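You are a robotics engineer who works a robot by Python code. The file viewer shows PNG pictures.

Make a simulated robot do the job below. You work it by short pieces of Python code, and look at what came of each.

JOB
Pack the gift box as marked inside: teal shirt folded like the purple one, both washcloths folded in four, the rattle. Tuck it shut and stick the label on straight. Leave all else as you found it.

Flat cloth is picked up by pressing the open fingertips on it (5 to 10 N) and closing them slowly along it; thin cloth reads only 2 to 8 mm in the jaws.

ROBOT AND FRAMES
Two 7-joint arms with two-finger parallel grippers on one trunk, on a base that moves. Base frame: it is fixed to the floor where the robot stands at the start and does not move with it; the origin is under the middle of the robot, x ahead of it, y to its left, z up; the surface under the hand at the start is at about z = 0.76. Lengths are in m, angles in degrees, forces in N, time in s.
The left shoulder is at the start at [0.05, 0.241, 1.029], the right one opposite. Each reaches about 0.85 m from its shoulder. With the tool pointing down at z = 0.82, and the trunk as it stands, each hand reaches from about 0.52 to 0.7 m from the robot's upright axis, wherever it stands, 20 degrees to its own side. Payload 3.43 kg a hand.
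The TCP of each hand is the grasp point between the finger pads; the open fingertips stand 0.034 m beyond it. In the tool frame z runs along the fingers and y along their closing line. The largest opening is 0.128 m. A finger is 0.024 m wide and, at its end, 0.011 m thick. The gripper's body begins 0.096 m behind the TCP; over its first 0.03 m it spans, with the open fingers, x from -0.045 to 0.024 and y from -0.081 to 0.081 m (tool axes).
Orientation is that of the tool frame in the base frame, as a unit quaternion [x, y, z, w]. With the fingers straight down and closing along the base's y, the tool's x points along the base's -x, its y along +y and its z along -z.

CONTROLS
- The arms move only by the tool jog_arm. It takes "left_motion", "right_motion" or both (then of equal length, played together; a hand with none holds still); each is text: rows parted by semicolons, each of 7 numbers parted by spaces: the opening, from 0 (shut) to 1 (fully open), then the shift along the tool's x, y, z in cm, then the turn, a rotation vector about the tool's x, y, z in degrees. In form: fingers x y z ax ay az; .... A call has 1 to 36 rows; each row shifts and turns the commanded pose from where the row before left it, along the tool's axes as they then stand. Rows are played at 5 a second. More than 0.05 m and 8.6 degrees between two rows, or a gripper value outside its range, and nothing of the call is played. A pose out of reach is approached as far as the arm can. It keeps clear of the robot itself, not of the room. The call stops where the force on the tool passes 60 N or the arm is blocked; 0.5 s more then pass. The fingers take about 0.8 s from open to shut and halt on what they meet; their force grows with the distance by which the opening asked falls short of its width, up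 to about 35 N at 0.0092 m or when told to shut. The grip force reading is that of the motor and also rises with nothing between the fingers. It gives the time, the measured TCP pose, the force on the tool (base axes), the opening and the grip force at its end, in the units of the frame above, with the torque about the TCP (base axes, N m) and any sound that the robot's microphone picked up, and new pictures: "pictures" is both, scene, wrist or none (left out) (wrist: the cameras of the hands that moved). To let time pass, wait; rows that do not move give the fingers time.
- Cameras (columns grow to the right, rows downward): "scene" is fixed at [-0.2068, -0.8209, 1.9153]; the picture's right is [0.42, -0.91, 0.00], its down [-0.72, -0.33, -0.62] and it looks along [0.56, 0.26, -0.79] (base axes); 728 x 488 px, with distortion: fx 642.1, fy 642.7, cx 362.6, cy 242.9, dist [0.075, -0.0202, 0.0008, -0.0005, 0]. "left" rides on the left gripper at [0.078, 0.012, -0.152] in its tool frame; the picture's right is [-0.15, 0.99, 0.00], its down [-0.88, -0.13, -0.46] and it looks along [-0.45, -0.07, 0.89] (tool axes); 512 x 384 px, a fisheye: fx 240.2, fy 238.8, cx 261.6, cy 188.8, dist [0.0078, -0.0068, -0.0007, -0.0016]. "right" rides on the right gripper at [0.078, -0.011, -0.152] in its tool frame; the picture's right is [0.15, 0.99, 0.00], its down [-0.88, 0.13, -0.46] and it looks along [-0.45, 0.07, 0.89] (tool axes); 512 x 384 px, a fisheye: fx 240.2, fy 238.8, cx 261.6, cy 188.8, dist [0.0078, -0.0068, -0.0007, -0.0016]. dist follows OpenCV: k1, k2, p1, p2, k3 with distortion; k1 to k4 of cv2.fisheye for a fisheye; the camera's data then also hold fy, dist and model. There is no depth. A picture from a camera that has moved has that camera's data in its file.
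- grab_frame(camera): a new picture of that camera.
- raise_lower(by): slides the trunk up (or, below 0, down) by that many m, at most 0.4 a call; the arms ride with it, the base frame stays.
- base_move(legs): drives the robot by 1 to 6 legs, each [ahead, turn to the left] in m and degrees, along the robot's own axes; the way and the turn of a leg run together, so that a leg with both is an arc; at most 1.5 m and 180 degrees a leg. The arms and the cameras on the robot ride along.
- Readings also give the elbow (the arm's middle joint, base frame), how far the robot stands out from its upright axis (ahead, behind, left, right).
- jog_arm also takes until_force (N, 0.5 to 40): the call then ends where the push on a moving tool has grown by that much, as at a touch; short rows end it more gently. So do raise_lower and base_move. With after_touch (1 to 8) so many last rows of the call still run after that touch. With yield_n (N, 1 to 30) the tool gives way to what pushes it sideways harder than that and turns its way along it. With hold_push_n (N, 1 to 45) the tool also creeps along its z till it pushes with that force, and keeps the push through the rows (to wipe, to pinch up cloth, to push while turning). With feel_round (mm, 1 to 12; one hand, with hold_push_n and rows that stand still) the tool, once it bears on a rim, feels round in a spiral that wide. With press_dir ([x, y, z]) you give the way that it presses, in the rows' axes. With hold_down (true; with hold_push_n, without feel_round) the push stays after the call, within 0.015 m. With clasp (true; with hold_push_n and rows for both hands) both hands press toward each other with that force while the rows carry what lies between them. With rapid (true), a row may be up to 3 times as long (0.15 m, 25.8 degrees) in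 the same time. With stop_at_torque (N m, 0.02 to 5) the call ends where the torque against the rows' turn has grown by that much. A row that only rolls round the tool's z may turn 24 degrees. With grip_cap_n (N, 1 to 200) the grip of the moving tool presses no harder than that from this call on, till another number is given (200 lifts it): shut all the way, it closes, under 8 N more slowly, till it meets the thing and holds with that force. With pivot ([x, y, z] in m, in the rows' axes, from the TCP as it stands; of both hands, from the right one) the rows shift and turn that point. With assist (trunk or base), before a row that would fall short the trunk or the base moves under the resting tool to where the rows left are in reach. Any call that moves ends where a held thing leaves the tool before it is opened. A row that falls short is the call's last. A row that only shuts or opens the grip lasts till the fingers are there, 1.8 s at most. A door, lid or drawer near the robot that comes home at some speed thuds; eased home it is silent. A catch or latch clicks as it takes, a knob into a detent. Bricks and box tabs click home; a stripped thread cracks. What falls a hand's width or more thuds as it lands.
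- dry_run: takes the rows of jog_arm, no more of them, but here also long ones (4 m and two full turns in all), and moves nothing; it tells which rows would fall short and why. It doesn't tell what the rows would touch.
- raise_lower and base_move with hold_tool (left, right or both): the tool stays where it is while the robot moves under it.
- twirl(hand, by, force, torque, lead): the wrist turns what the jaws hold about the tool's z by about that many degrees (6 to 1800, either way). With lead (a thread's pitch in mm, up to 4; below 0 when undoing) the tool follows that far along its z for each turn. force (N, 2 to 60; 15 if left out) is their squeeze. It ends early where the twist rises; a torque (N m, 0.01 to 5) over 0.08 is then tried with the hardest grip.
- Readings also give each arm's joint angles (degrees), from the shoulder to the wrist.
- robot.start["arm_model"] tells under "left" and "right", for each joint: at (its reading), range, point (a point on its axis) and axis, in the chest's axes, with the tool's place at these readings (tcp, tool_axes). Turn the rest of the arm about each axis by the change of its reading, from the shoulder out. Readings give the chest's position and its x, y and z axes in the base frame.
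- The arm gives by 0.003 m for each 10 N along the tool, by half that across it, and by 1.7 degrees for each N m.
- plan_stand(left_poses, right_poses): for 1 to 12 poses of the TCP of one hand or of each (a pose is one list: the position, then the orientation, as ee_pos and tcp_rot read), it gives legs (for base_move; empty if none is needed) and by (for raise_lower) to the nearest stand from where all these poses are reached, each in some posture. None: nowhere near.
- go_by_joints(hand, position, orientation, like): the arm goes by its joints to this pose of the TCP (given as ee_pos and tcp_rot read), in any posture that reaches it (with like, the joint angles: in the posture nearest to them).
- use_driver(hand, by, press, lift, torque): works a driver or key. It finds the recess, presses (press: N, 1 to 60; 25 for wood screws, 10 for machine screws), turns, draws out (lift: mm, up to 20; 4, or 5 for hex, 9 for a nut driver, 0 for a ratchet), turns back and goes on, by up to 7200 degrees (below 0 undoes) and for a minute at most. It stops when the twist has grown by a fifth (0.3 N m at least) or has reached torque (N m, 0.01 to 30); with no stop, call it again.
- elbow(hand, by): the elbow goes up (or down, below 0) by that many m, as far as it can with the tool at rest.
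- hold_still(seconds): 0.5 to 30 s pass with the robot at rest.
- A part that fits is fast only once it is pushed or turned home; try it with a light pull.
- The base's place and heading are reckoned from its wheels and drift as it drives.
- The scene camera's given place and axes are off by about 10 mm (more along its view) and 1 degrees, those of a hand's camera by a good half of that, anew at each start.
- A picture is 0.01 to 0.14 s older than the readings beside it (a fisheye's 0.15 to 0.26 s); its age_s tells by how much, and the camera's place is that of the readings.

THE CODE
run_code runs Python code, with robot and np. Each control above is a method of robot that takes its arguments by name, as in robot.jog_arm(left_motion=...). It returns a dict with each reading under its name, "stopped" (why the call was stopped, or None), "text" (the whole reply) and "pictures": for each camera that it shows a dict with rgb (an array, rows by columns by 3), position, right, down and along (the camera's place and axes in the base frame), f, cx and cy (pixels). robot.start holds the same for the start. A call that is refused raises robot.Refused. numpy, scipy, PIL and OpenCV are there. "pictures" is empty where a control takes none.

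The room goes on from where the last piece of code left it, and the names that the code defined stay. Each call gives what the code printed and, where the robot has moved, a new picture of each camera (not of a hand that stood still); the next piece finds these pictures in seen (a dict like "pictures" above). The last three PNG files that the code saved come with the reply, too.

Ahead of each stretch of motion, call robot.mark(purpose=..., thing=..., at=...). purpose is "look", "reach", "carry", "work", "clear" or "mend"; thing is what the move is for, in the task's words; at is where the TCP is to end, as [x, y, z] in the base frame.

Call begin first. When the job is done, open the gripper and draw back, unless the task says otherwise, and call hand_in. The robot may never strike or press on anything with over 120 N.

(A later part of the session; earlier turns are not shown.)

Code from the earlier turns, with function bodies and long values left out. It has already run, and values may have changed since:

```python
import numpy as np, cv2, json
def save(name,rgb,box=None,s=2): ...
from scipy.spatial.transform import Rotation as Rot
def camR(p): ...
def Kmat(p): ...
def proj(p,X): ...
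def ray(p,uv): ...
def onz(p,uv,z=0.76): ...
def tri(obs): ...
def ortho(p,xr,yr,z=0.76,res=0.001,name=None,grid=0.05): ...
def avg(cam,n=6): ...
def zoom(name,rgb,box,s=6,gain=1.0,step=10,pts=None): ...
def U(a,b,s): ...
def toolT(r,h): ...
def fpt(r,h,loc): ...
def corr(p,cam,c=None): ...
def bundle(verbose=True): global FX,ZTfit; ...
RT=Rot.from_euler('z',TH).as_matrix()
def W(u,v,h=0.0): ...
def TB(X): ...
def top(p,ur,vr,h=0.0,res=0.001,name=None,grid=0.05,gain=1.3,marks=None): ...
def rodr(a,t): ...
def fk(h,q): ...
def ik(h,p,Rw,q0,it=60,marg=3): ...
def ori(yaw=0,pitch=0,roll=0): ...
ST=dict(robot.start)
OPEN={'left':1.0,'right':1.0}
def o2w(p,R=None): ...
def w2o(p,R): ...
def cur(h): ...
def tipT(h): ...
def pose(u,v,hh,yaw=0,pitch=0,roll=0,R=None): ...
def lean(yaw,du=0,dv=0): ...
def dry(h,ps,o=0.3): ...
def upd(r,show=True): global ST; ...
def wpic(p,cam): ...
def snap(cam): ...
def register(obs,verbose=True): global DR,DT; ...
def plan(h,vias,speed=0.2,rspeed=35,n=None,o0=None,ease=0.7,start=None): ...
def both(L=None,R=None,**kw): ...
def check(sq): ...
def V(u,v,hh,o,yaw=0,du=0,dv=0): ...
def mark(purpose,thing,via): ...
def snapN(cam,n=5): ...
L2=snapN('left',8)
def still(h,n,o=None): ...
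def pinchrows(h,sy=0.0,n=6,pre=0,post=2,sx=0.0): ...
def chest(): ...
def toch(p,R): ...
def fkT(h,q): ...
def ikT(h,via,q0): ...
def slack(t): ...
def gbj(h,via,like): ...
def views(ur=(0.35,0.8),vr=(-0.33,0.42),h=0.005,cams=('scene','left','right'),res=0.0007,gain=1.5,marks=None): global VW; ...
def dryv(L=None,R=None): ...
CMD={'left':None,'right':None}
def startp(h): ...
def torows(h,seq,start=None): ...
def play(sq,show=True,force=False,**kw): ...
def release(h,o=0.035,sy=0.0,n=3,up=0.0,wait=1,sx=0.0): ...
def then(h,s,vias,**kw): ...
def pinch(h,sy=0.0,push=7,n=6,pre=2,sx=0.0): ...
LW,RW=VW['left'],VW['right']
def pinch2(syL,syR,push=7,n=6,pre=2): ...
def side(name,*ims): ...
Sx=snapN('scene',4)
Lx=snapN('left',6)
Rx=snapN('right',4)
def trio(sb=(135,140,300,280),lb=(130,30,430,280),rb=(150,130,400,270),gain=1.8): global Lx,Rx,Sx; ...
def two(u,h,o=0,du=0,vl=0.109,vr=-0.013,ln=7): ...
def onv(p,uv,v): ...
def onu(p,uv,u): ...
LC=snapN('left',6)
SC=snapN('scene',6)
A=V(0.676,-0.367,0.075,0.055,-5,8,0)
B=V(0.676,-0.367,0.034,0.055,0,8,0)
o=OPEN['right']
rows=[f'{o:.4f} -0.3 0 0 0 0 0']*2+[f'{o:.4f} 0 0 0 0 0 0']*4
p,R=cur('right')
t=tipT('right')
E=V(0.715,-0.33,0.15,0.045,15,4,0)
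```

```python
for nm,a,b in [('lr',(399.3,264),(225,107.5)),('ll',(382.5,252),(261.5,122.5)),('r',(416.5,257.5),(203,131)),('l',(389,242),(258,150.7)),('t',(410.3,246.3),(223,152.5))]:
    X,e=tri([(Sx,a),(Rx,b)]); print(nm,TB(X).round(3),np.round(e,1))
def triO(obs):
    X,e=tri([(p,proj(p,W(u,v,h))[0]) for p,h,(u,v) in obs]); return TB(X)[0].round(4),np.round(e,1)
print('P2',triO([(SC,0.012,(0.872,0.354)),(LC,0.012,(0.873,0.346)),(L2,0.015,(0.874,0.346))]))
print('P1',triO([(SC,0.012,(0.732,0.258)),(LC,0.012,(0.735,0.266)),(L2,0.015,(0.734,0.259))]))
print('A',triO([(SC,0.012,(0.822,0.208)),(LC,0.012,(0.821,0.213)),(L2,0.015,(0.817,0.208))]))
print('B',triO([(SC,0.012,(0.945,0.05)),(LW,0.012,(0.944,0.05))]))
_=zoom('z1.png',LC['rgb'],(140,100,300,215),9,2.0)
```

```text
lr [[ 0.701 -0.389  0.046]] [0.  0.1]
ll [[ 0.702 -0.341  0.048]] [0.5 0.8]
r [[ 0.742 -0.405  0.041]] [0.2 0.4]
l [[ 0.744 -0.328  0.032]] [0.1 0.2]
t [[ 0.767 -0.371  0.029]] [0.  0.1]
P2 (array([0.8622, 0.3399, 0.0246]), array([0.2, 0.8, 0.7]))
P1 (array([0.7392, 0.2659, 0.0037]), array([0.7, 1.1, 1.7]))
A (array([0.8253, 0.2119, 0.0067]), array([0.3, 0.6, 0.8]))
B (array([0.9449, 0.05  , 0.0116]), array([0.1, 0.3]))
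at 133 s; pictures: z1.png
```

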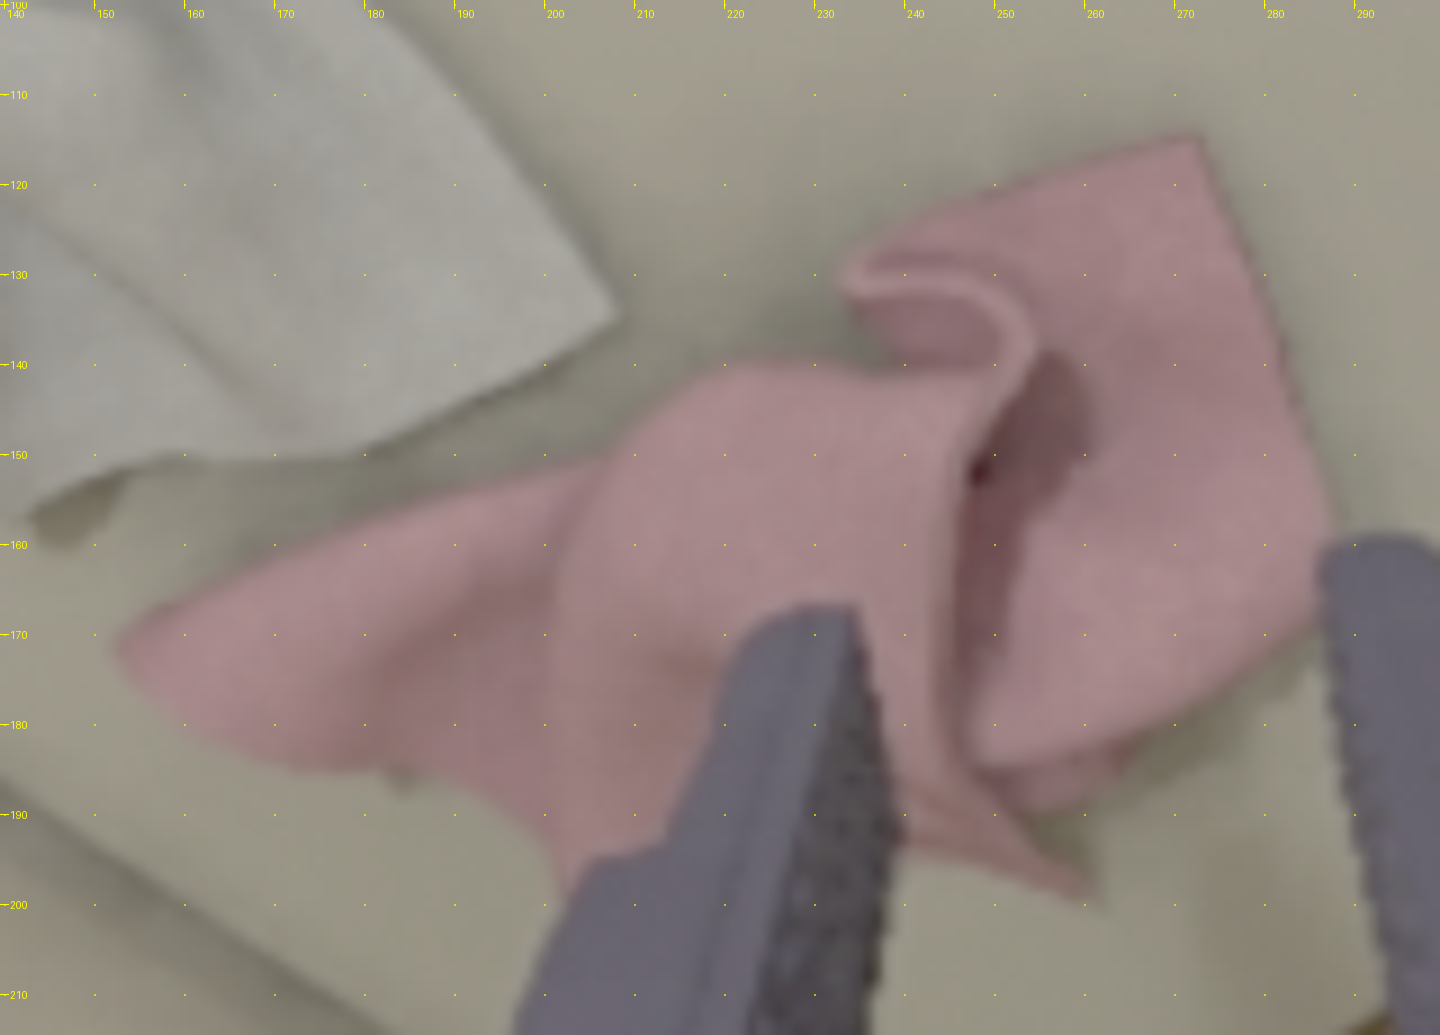

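```python
def VP(u,v,hh,o,yaw=0,pitch=0,roll=0):
    p,R=pose(u,v,hh,yaw,pitch,roll); return (p,R,o/0.128)
GR=VP(0.770,0.267,0.014,0.028,40,45)
HR=VP(0.752,0.252,0.06,0.028,40,45)
HL=V(0.845,0.345,0.11,0.04,90,26,0)
Rv=[VP(0.69,-0.20,0.17,0.04,25,15),VP(0.70,0.08,0.13,0.03,38,36),HR]
Lv=[V(0.79,0.32,0.15,0.04,70,24,0),HL]
print(dryv([Lv[0],HL,HL,HL,V(0.865,0.335,0.02,0.04,90,26,0)],Rv+[GR]))
sq=both(Lv,Rv,speed=0.2); mark('reach','pink washcloth',GR); r=play(sq)
views(ur=(0.68,1.0),vr=(0.10,0.42),res=0.0003,cams=('scene','left','right'),h=0.005,gain=1.8,marks=[(0.7392,0.2659)])
```

```text
right hand would fall short: row 4, 5 (row 4: the arm would meet the robot's body; short by 0.022 m and 0.0 degrees; no clear posture reaches the last pose from here; it does with the base 0.1 m ahead and 0.0 to the left; it does with the tool turned by [6.0, -14.0, 0.0] degrees about the base axes; with assist the robot looks for a place from which the rows are in reach)
t 137.0 stopped None {}
   left tip [0.8459 0.3475 0.1071] open 0.0393 F [0.1 0.  0.3] err mm [ 1.   2.4 -2.9] deg 0.33 rows 17 q [98.0, 33.0, -89.0, 49.0, -96.0, 74.0, -73.0]
   right tip [0.752  0.2514 0.0518] open 0.0286 F [ 0.2 -0.8 -0.3] err mm [ 0.1 -0.2 -7.9] deg 0.77 rows 17 q [83.0, -14.0, -82.0, 52.0, 57.0, -53.0, 31.0]
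at 137 s; pictures: scene, right, left, o1.png, o2.png, o3.png
```

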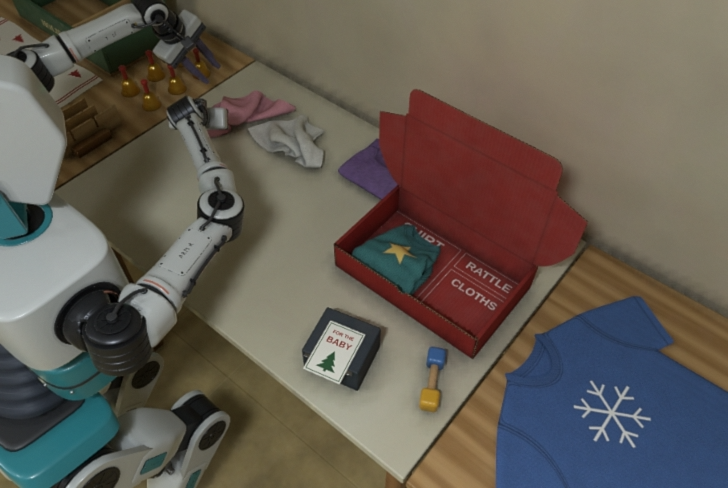

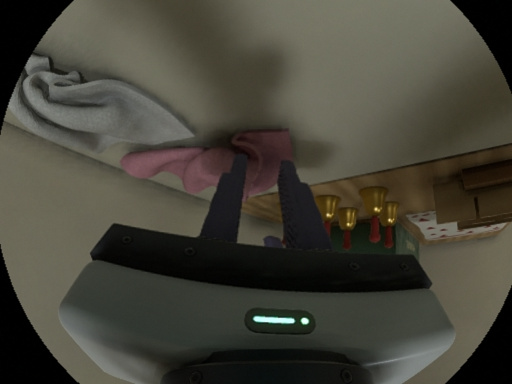

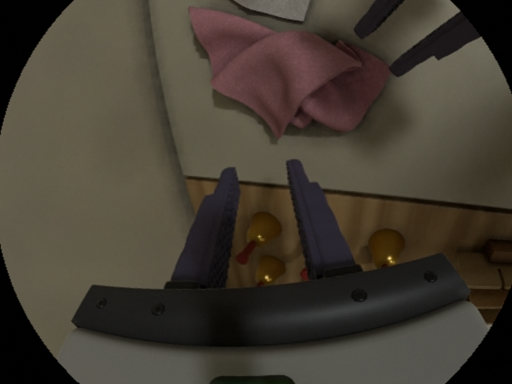

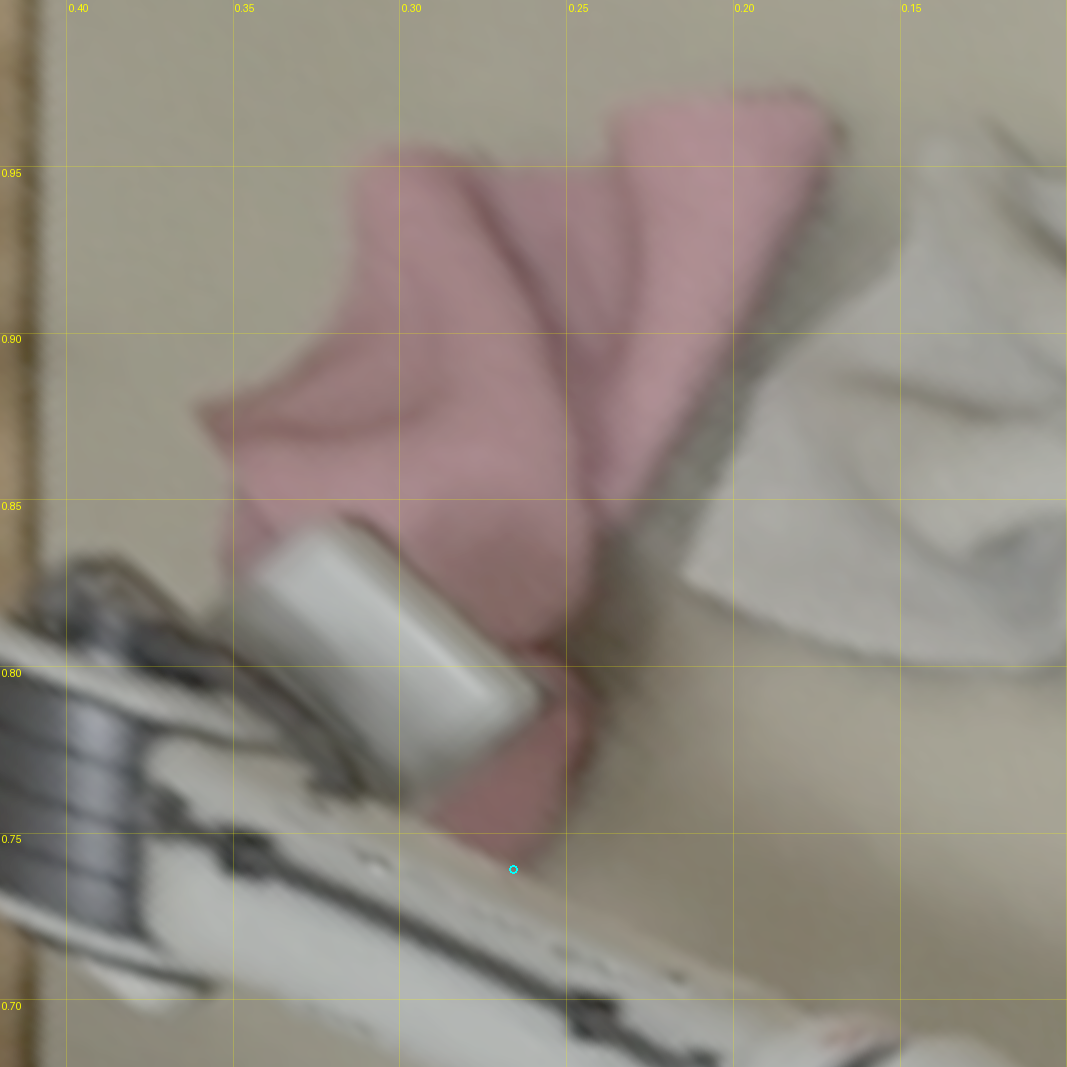

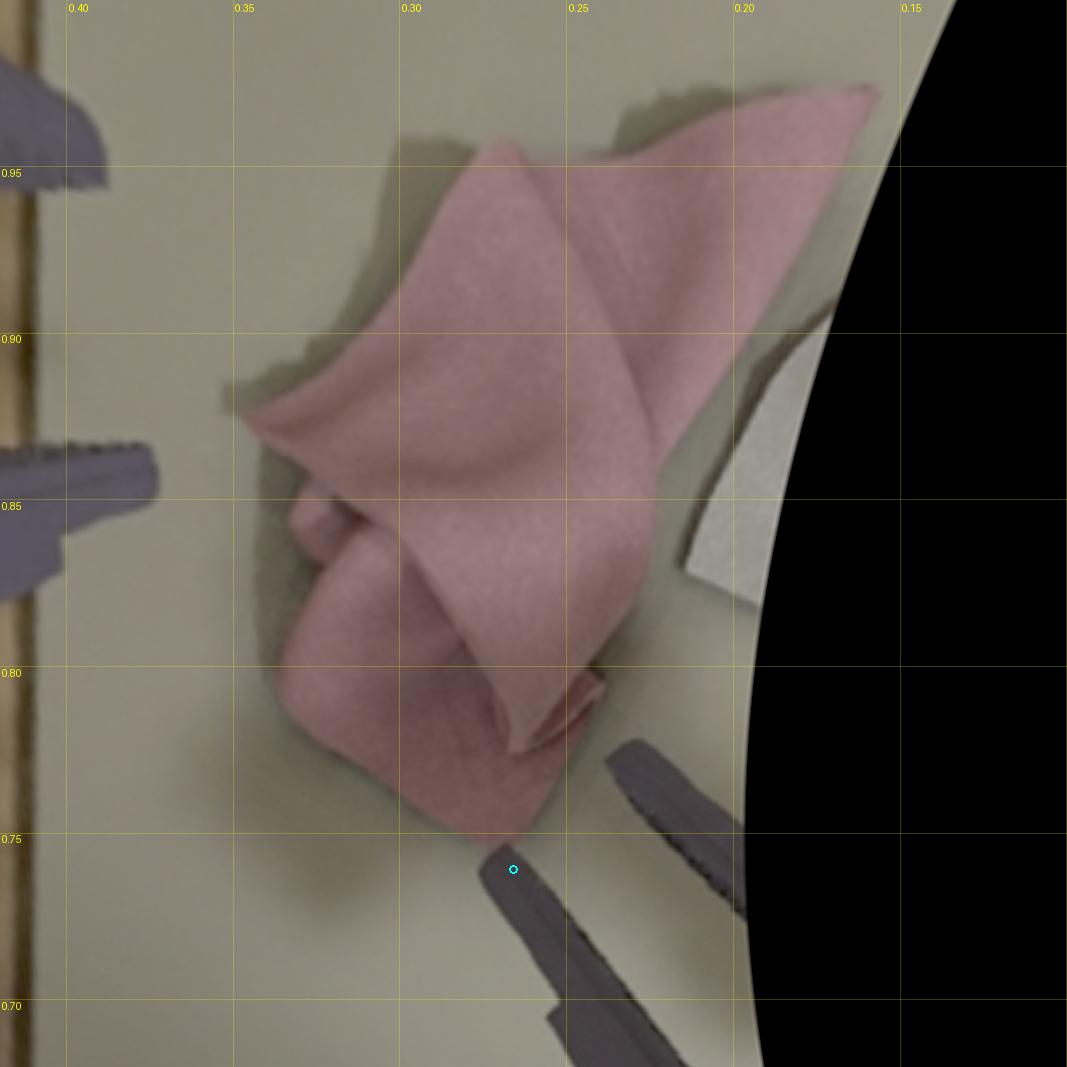

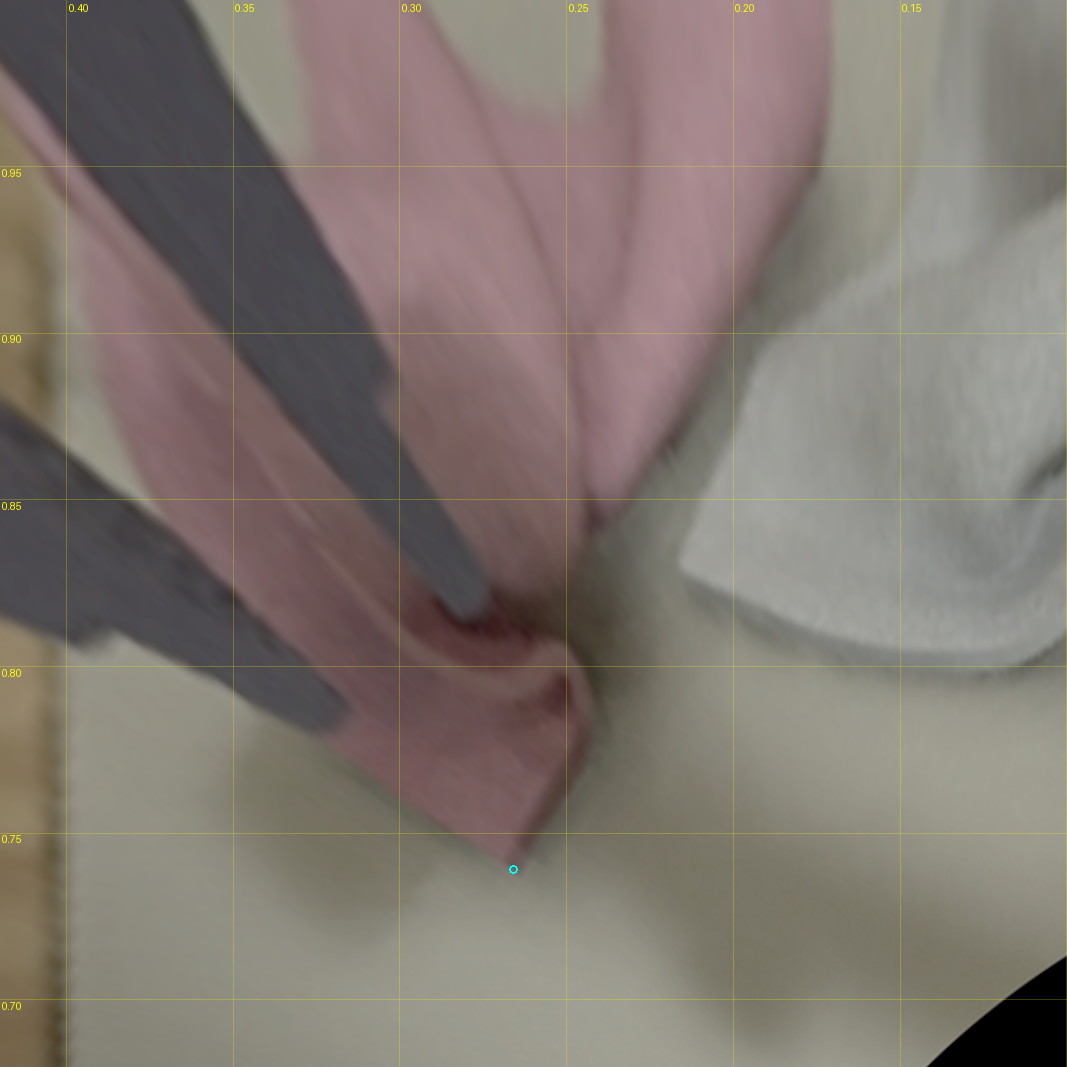

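```python
LP=VW['left']
print('P2',triO([(VW['scene'],0.005,(0.878,0.362)),(LP,0.005,(0.875,0.348)),(LC,0.012,(0.873,0.346))]))
print('P1',triO([(VW['right'],0.005,(0.741,0.265)),(LP,0.005,(0.743,0.270)),(LC,0.012,(0.735,0.266))]))
print('bump',triO([(LP,0.005,(0.843,0.333)),(LC,0.012,(0.843,0.333))]))
for yaw,pit in((40,50),(40,55),(30,55),(50,50),(45,52)):
    print(yaw,pit,dryv(None,[VP(0.766,0.265,0.014,0.028,yaw,pit)])[:130])
for yaw in (0,10):
    print(dryv([V(0.86,0.335,0.06,0.04,yaw,27,0),V(0.868,0.33,0.012,0.04,yaw,27,0),V(0.80,0.34,0.17,0.04,60,20,0)])[:200])
_=zoom('z1.png',LP['rgb'],(230,40,400,150),8,2.0)
```

```text
P2 (array([0.8659, 0.343 , 0.0215]), array([0.5, 1.5, 1. ]))
P1 (array([0.7424, 0.2687, 0.0011]), array([1.8, 1.3, 1.6]))
bump (array([0.8393, 0.3307, 0.0164]), array([0.5, 0.4]))
40 50 every row is in reach
40 55 every row is in reach
30 55 every row is in reach
50 50 every row is in reach
45 52 every row is in reach
every row is in reach
every row is in reach
at 137 s; pictures: scene, z1.png
```

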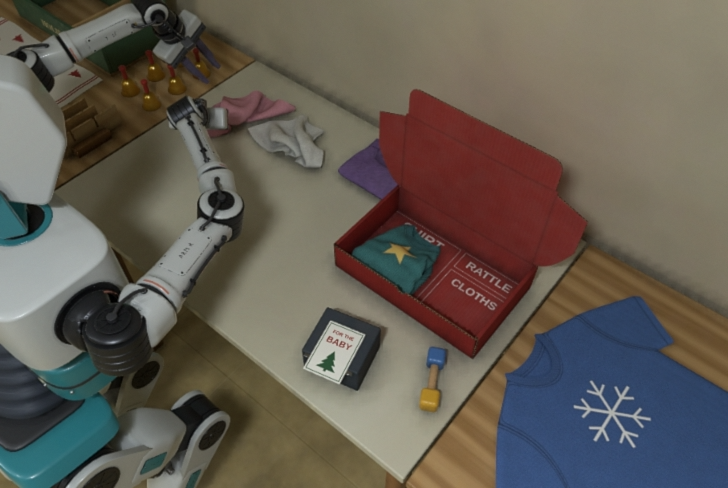

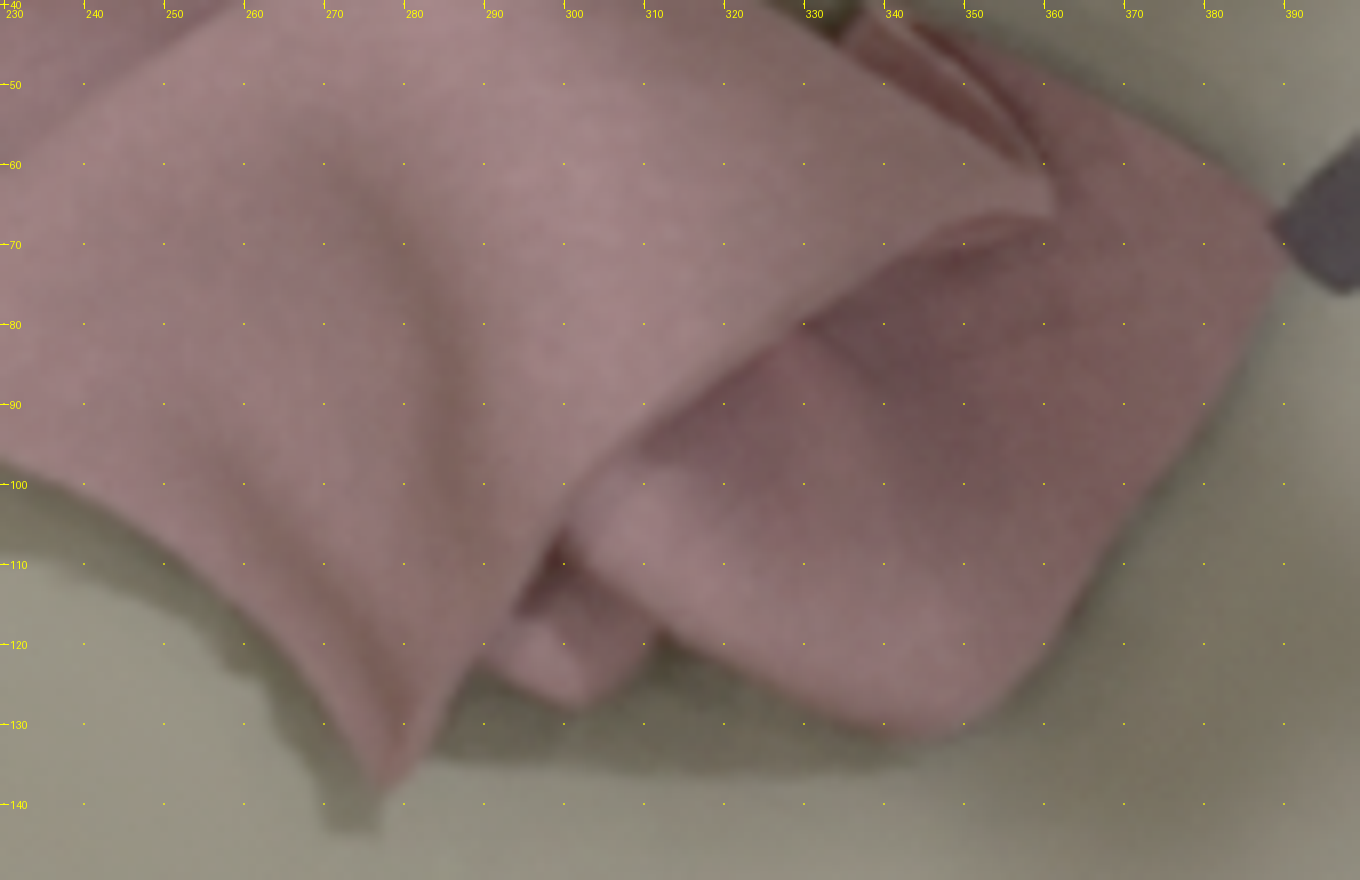

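```python
G=V(0.870,0.332,0.0135,0.04,2,27,0)
mark('reach','pink washcloth',G)
r=play(both([V(0.862,0.335,0.075,0.04,20,27,0),V(0.868,0.332,0.04,0.04,2,27,0),G],None,speed=0.1,rspeed=40))
def closeon(h,sy=0.0,n=5,sz=0.0,sx=0.0):
    p0,R0=startp(h); o0=OPEN[h]
    s=[(p0+R0@np.array([sx*i/n,sy*i/n,sz*i/n]),R0,o0*(1-i/n)) for i in range(1,n+1)]
    return s+[s[-1]]*2
r=play({'left':closeon('left',-0.016)})
print(ST['left_grasp_force'])
trio(sb=(180,70,320,170),lb=(150,80,380,260),rb=(150,100,380,240))
```

```text
t 140.2 stopped None {}
   left tip [0.872  0.3356 0.0151] open 0.0392 F [ 0.7 -1.4  5.2] err mm [1.9 3.6 1.6] deg 0.33 rows 14 q [89.0, 29.0, -91.0, 42.0, -96.0, 62.0, -162.0]
t 141.6 stopped None {'left_mean force': [0.55, 1.35, 4.72], 'right_mean force': [-0.13, 0.43, 0.06]}
   left tip [0.8724 0.3226 0.0137] open 0.0 F [0.5 1.3 5.1] err mm [ 1.9  6.5 -0. ] deg 0.28 rows 7 q [89.0, 27.0, -92.0, 42.0, -97.0, 62.0, -161.0]
5.6
at 142 s; pictures: scene, left, z1.png, z2.png, z3.png
```

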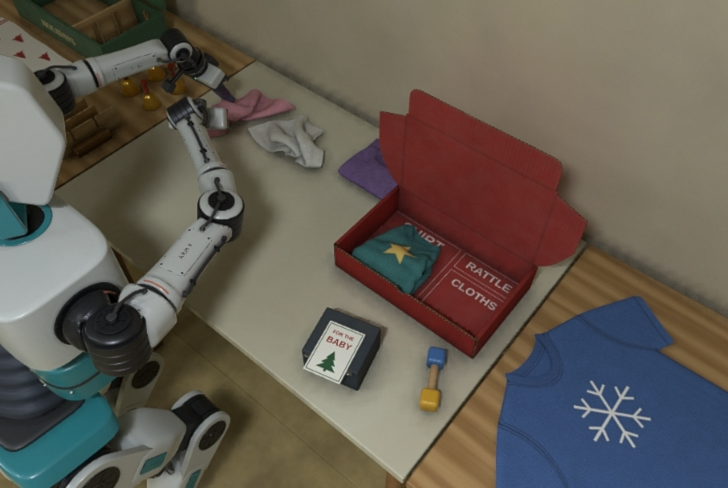

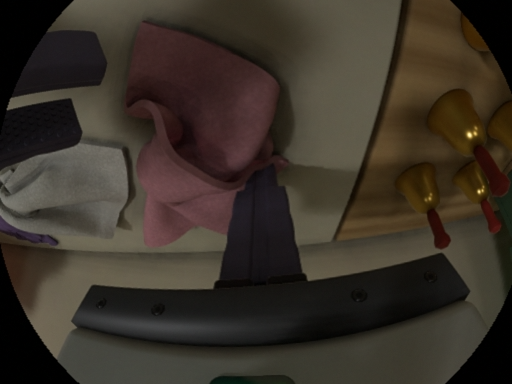

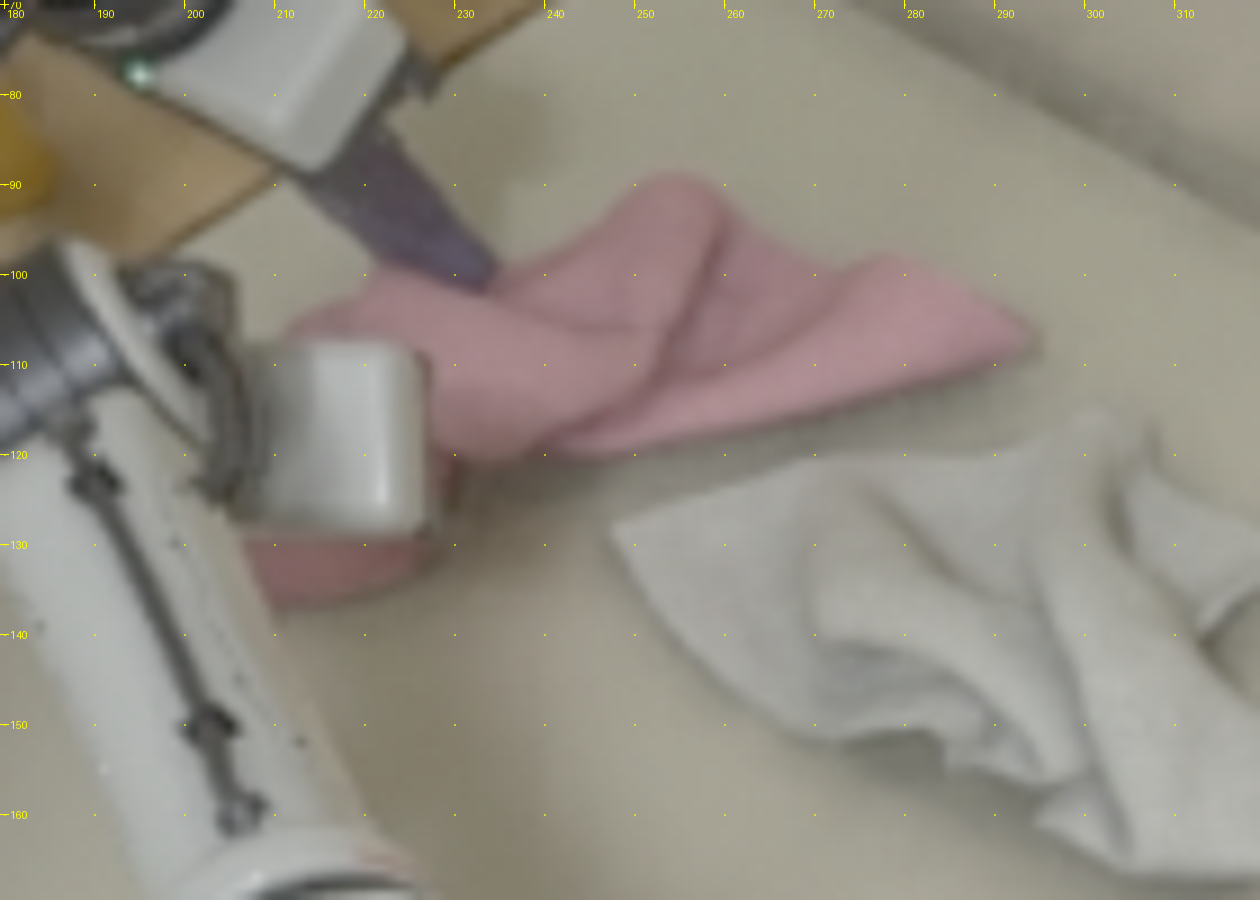

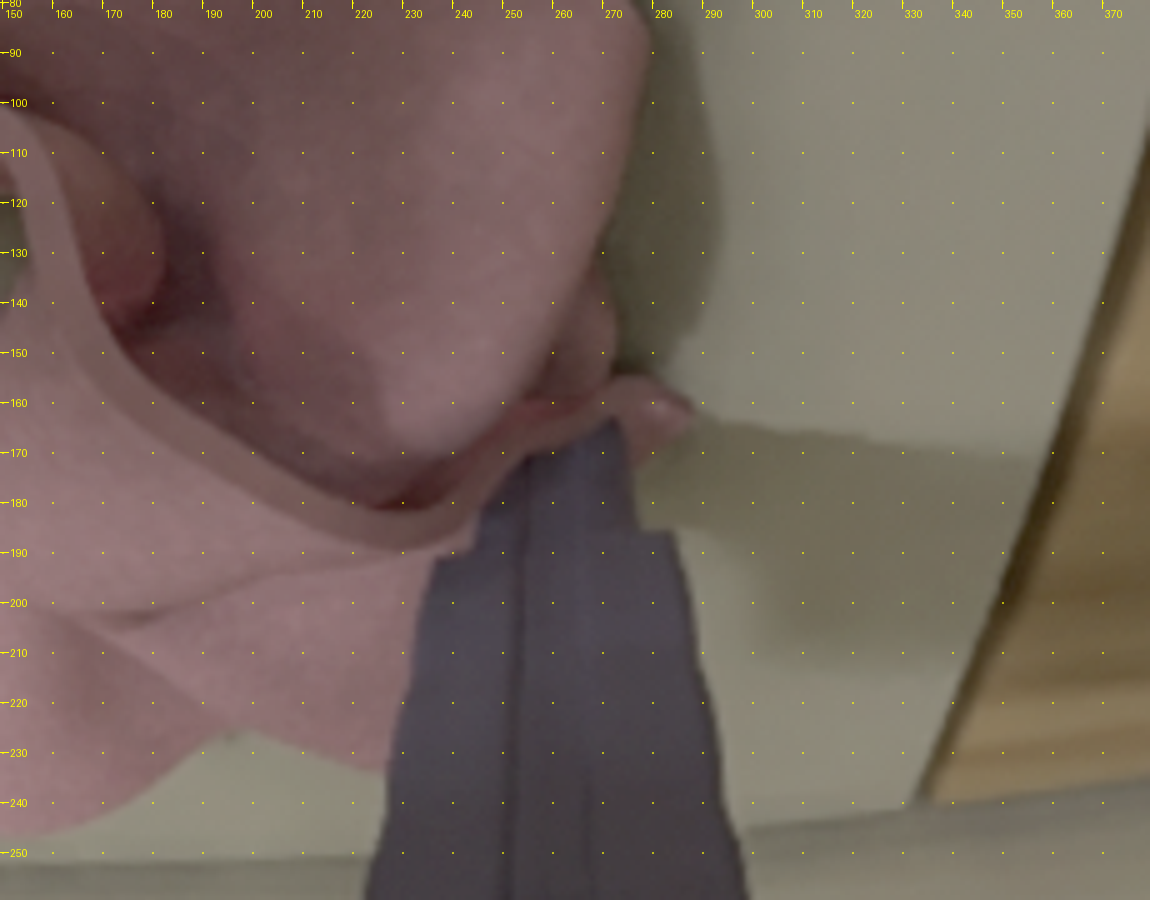

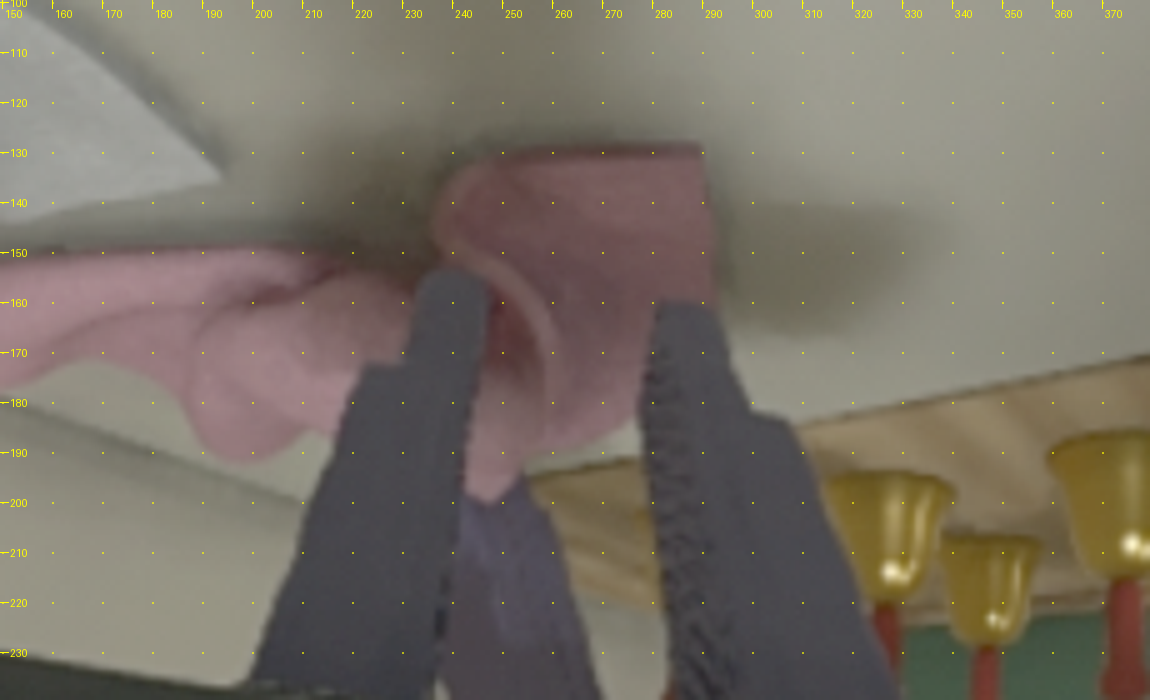

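```python
_play=play
def play(sq,show=True,force=False,**kw):
    r=_play(sq,show,force,**kw)
    for h in sq:
        if CMD[h] is not None and np.linalg.norm(ST[h+'_wrist_force'])<1.8:
            p,R=cur(h); c,C=CMD[h]
            CMD[h]=(c+0.7*(p-c),C@Rot.from_rotvec(0.5*Rot.from_matrix(C.T@R).as_rotvec()).as_matrix())
    return r
def rebase(h,k=0.8):
    p,R=cur(h); c,C=CMD[h]; CMD[h]=(c+k*(p-c),C@Rot.from_rotvec(0.5*Rot.from_matrix(C.T@R).as_rotvec()).as_matrix())
print(CMD['right'][0]-cur('right')[0]); rebase('right',0.85)
_=top(Lx,(0.70,0.92),(0.18,0.40),0.005,0.00022,'o1.png',gain=2.0,grid=0.02)
_=top(Rx,(0.70,0.92),(0.18,0.40),0.005,0.00022,'o2.png',gain=2.0,grid=0.02)
```

```text
[-0.00116929  0.00067315  0.00824163]
at 142 s; pictures: o1.png, o2.png
```

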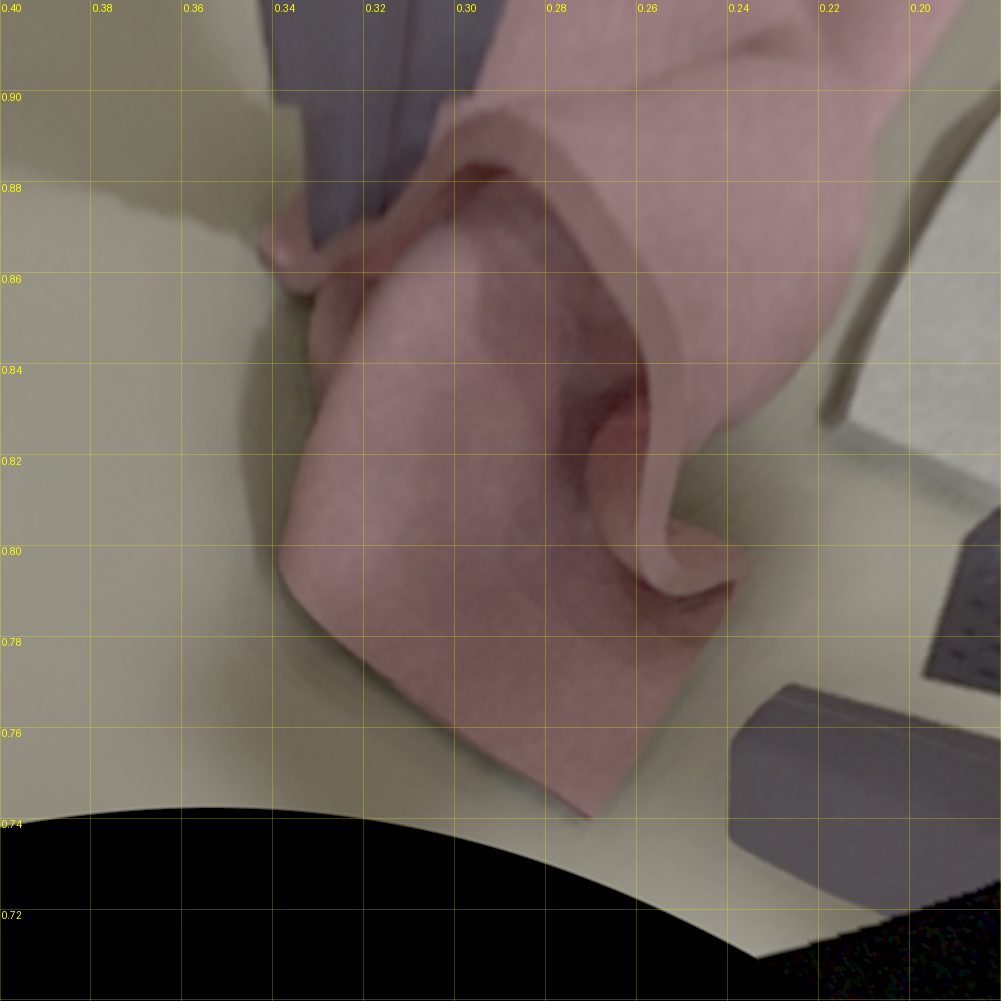

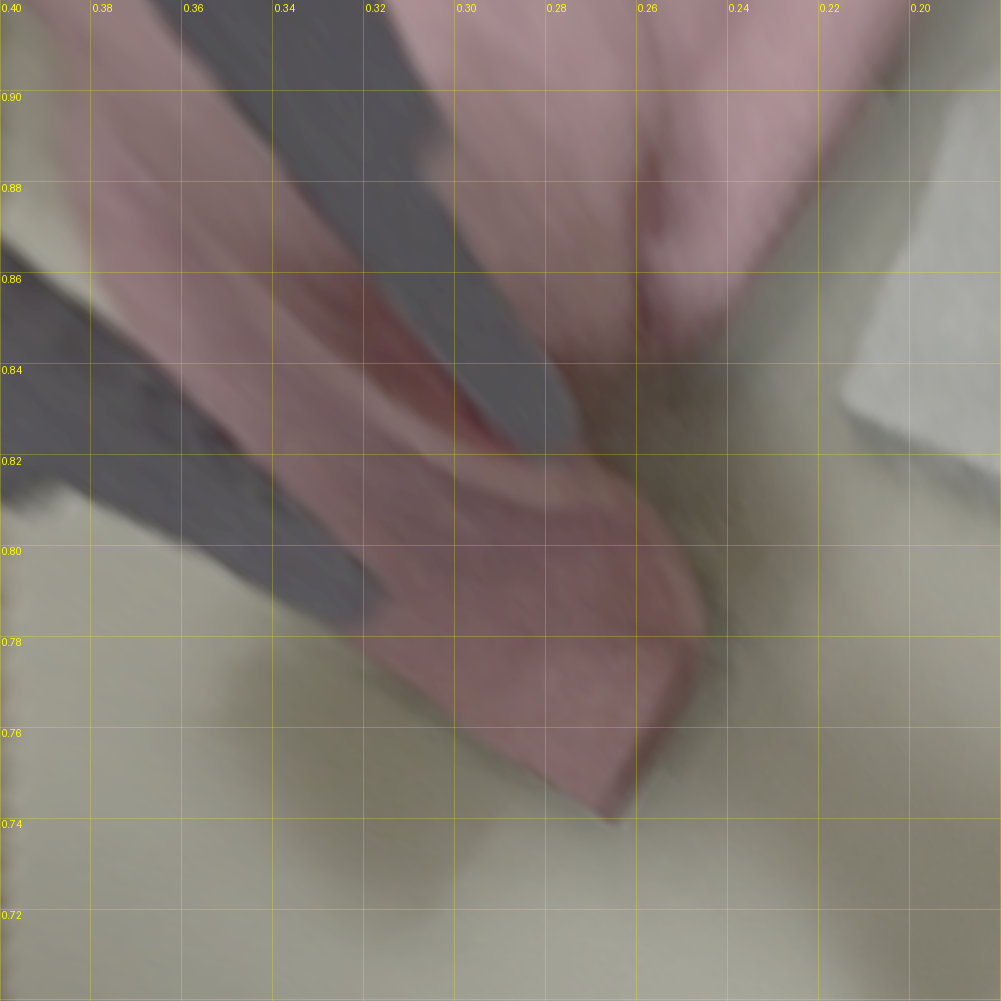

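```python
G=VP(0.7695,0.2685,0.018,0.030,38,51)
mark('reach','pink washcloth',G); r=play(both(None,[VP(0.760,0.261,0.034,0.030,38,50),G],speed=0.08))
def pinchd(h,sy=0.0,push=7,n=6,pre=3):
    p,R=cur(h); d=(R.T@np.array([0,0,-1.])).round(3).tolist()
    r=robot.jog_arm(**{h+'_motion':pinchrows(h,sy,n=n,pre=pre)},hold_push_n=push,press_dir=d); OPEN[h]=0; upd(r,False)
    p,R=cur(h); CMD[h]=(p+np.array([0,0,-0.0015]),R)
    print('pinch',h,'stopped',r['stopped'],'tip',tipT(h).round(4),'open',ST[h+'_opening'],'grip',ST[h+'_grasp_force'],'F',(np.array(ST[h+'_wrist_force'])@RT).round(1)); return r
r=pinchd('right',0.0,7)
trio(sb=None,lb=(60,0,320,200),rb=(150,100,380,240))
```

```text
t 143.2 stopped None {}
   right tip [0.7683 0.2676 0.0164] open 0.0296 F [-0.4 -0.1  0. ] err mm [-1.2 -0.7 -1.4] deg 0.48 rows 5 q [77.0, -17.0, -86.0, 47.0, 47.0, -44.0, 38.0]
pinch right stopped None tip [0.7677 0.269  0.0131] open 0.0 grip 3.4 F [-0.8  0.4  6.5]
at 152 s; pictures: scene, right, z2.png, z3.png
```

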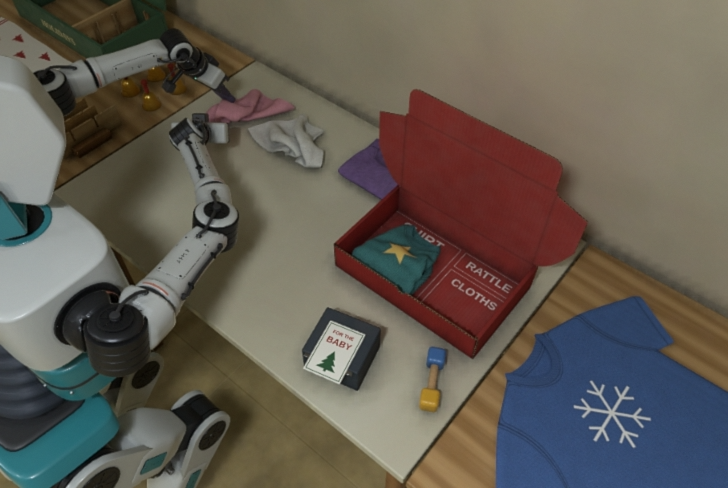

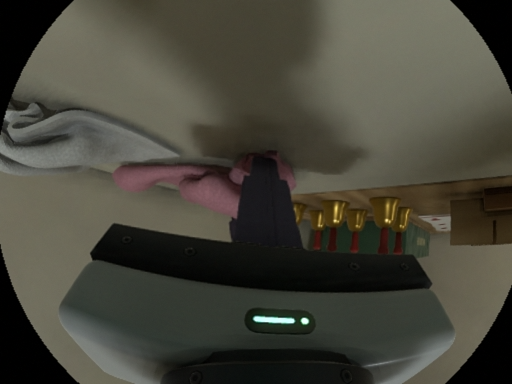

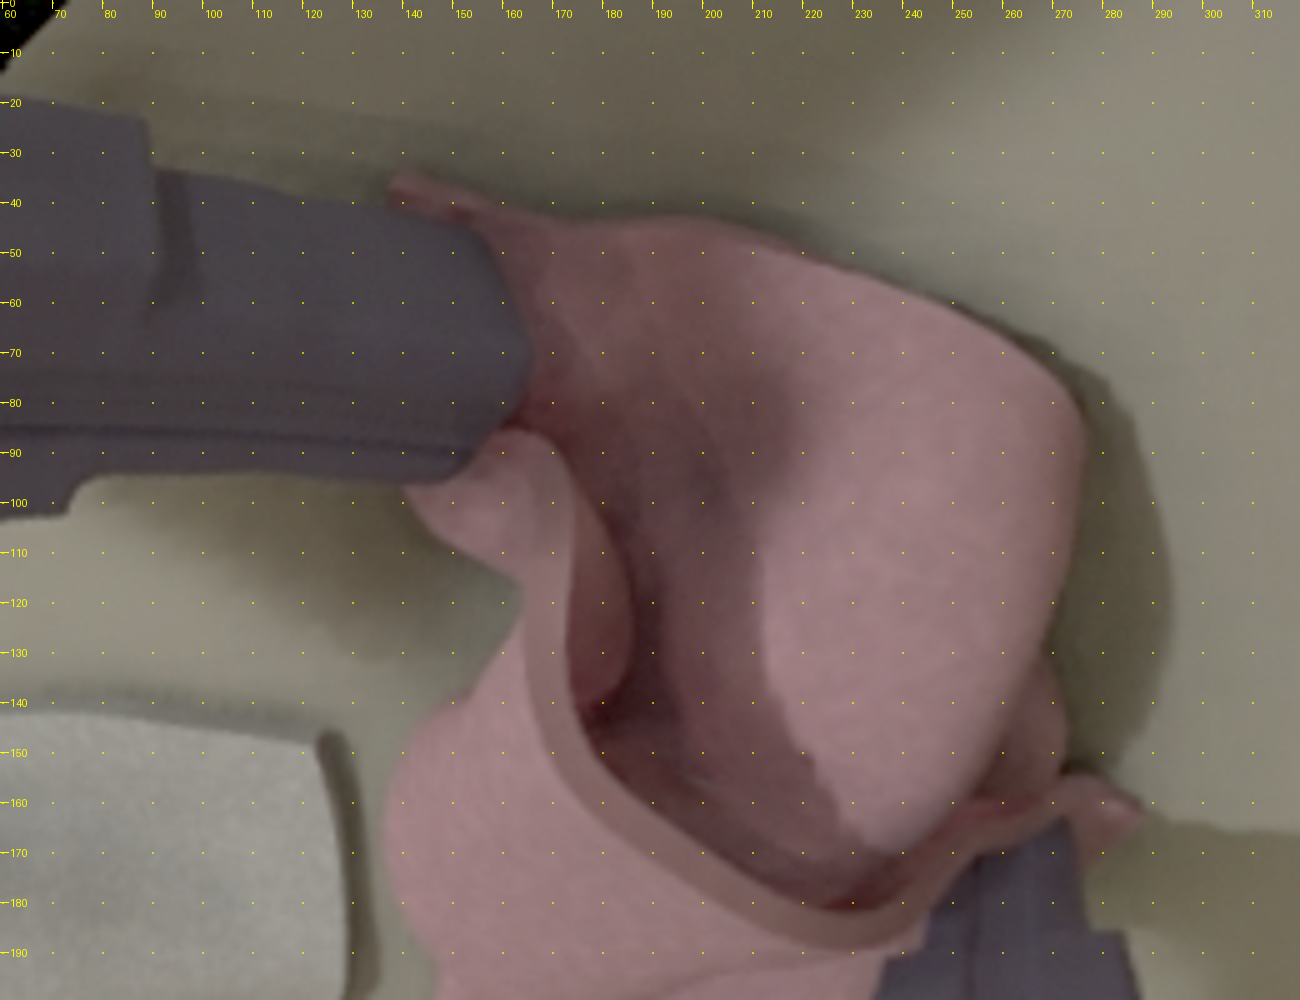

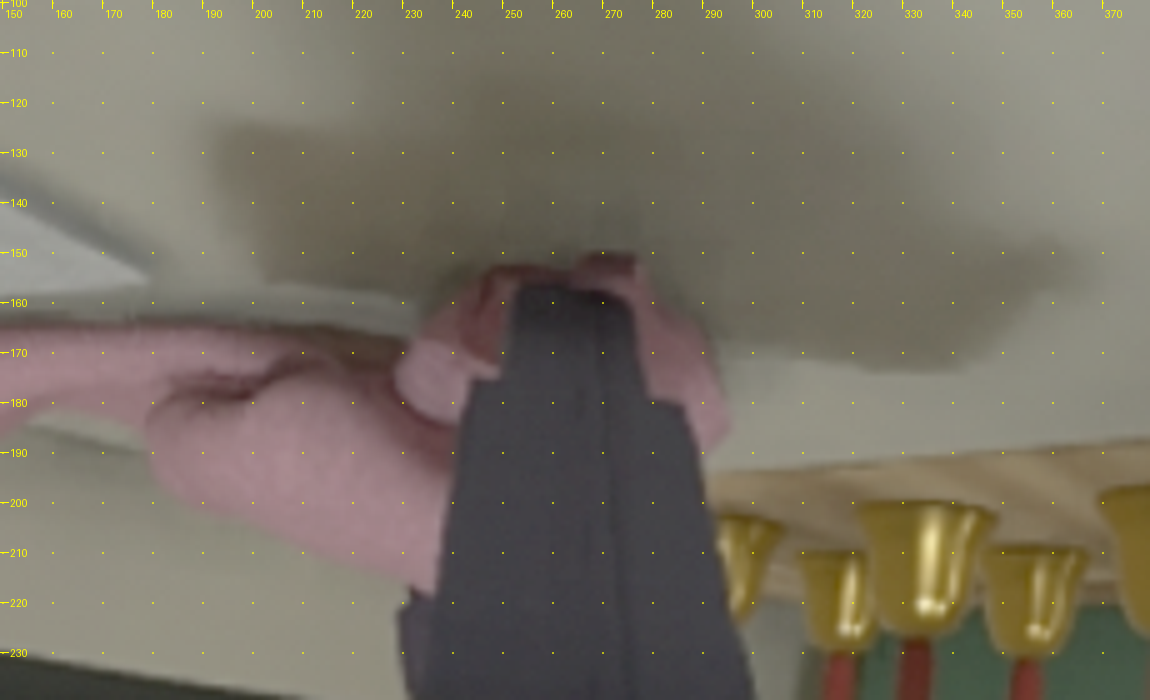

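```python
rebase('left',0.8)
UL=V(0.845,0.335,0.085,0.045,2,25,0)
mark('mend','pink washcloth',VP(0.62,0.21,0.008,0,42,20))
r=play(both([V(0.868,0.324,0.04,0.0,2,27,0),UL],None,speed=0.12))
CMD['right']=cur('right')
def ctip(u,v,yaw,pit,o=0,hc=0.0038):
    "pose whose near fingertip edge touches at u,v"
    a=np.radians(yaw); k=0.012*np.cos(np.radians(pit))
    return VP(u+k*np.cos(a),v+k*np.sin(a),hc+0.012*np.sin(np.radians(pit)),o,yaw,pit)
t=tipT('right'); u0,v0=t[0]-0.006,t[1]-0.0046
Rv=[ctip(u0+(0.612-u0)*f,v0+(0.205-v0)*f,38+4*f,51-31*f) for f in (0.25,0.5,0.75,1)]
sq=both(None,Rv,speed=0.07)
d=(Rv[1][1].T@np.array([0,0,-1.])).round(3).tolist()
r=play(sq,hold_push_n=5,press_dir=d)
views(ur=(0.55,1.0),vr=(0.0,0.42),res=0.0004,cams=('scene','left','right'),h=0.005,gain=1.8)
```

```text
t 153.4 stopped None {}
   left tip [0.8445 0.3342 0.0824] open 0.0454 F [ 0.3  0.4 -0.5] err mm [-0.4 -0.9 -2.5] deg 0.3 rows 5 q [96.0, 32.0, -90.0, 49.0, -95.0, 72.0, -160.0]
t 156.3 stopped None {}
   right tip [0.623  0.2117 0.0106] open 0.0 F [ 1.  -0.2  2.5] err mm [ 2.5 -0.7  2.7] deg 0.28 rows 12 q [82.0, -14.0, -80.0, 64.0, 66.0, -81.0, 34.0]
at 156 s; pictures: scene, right, left, o1.png, o2.png, o3.png
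```

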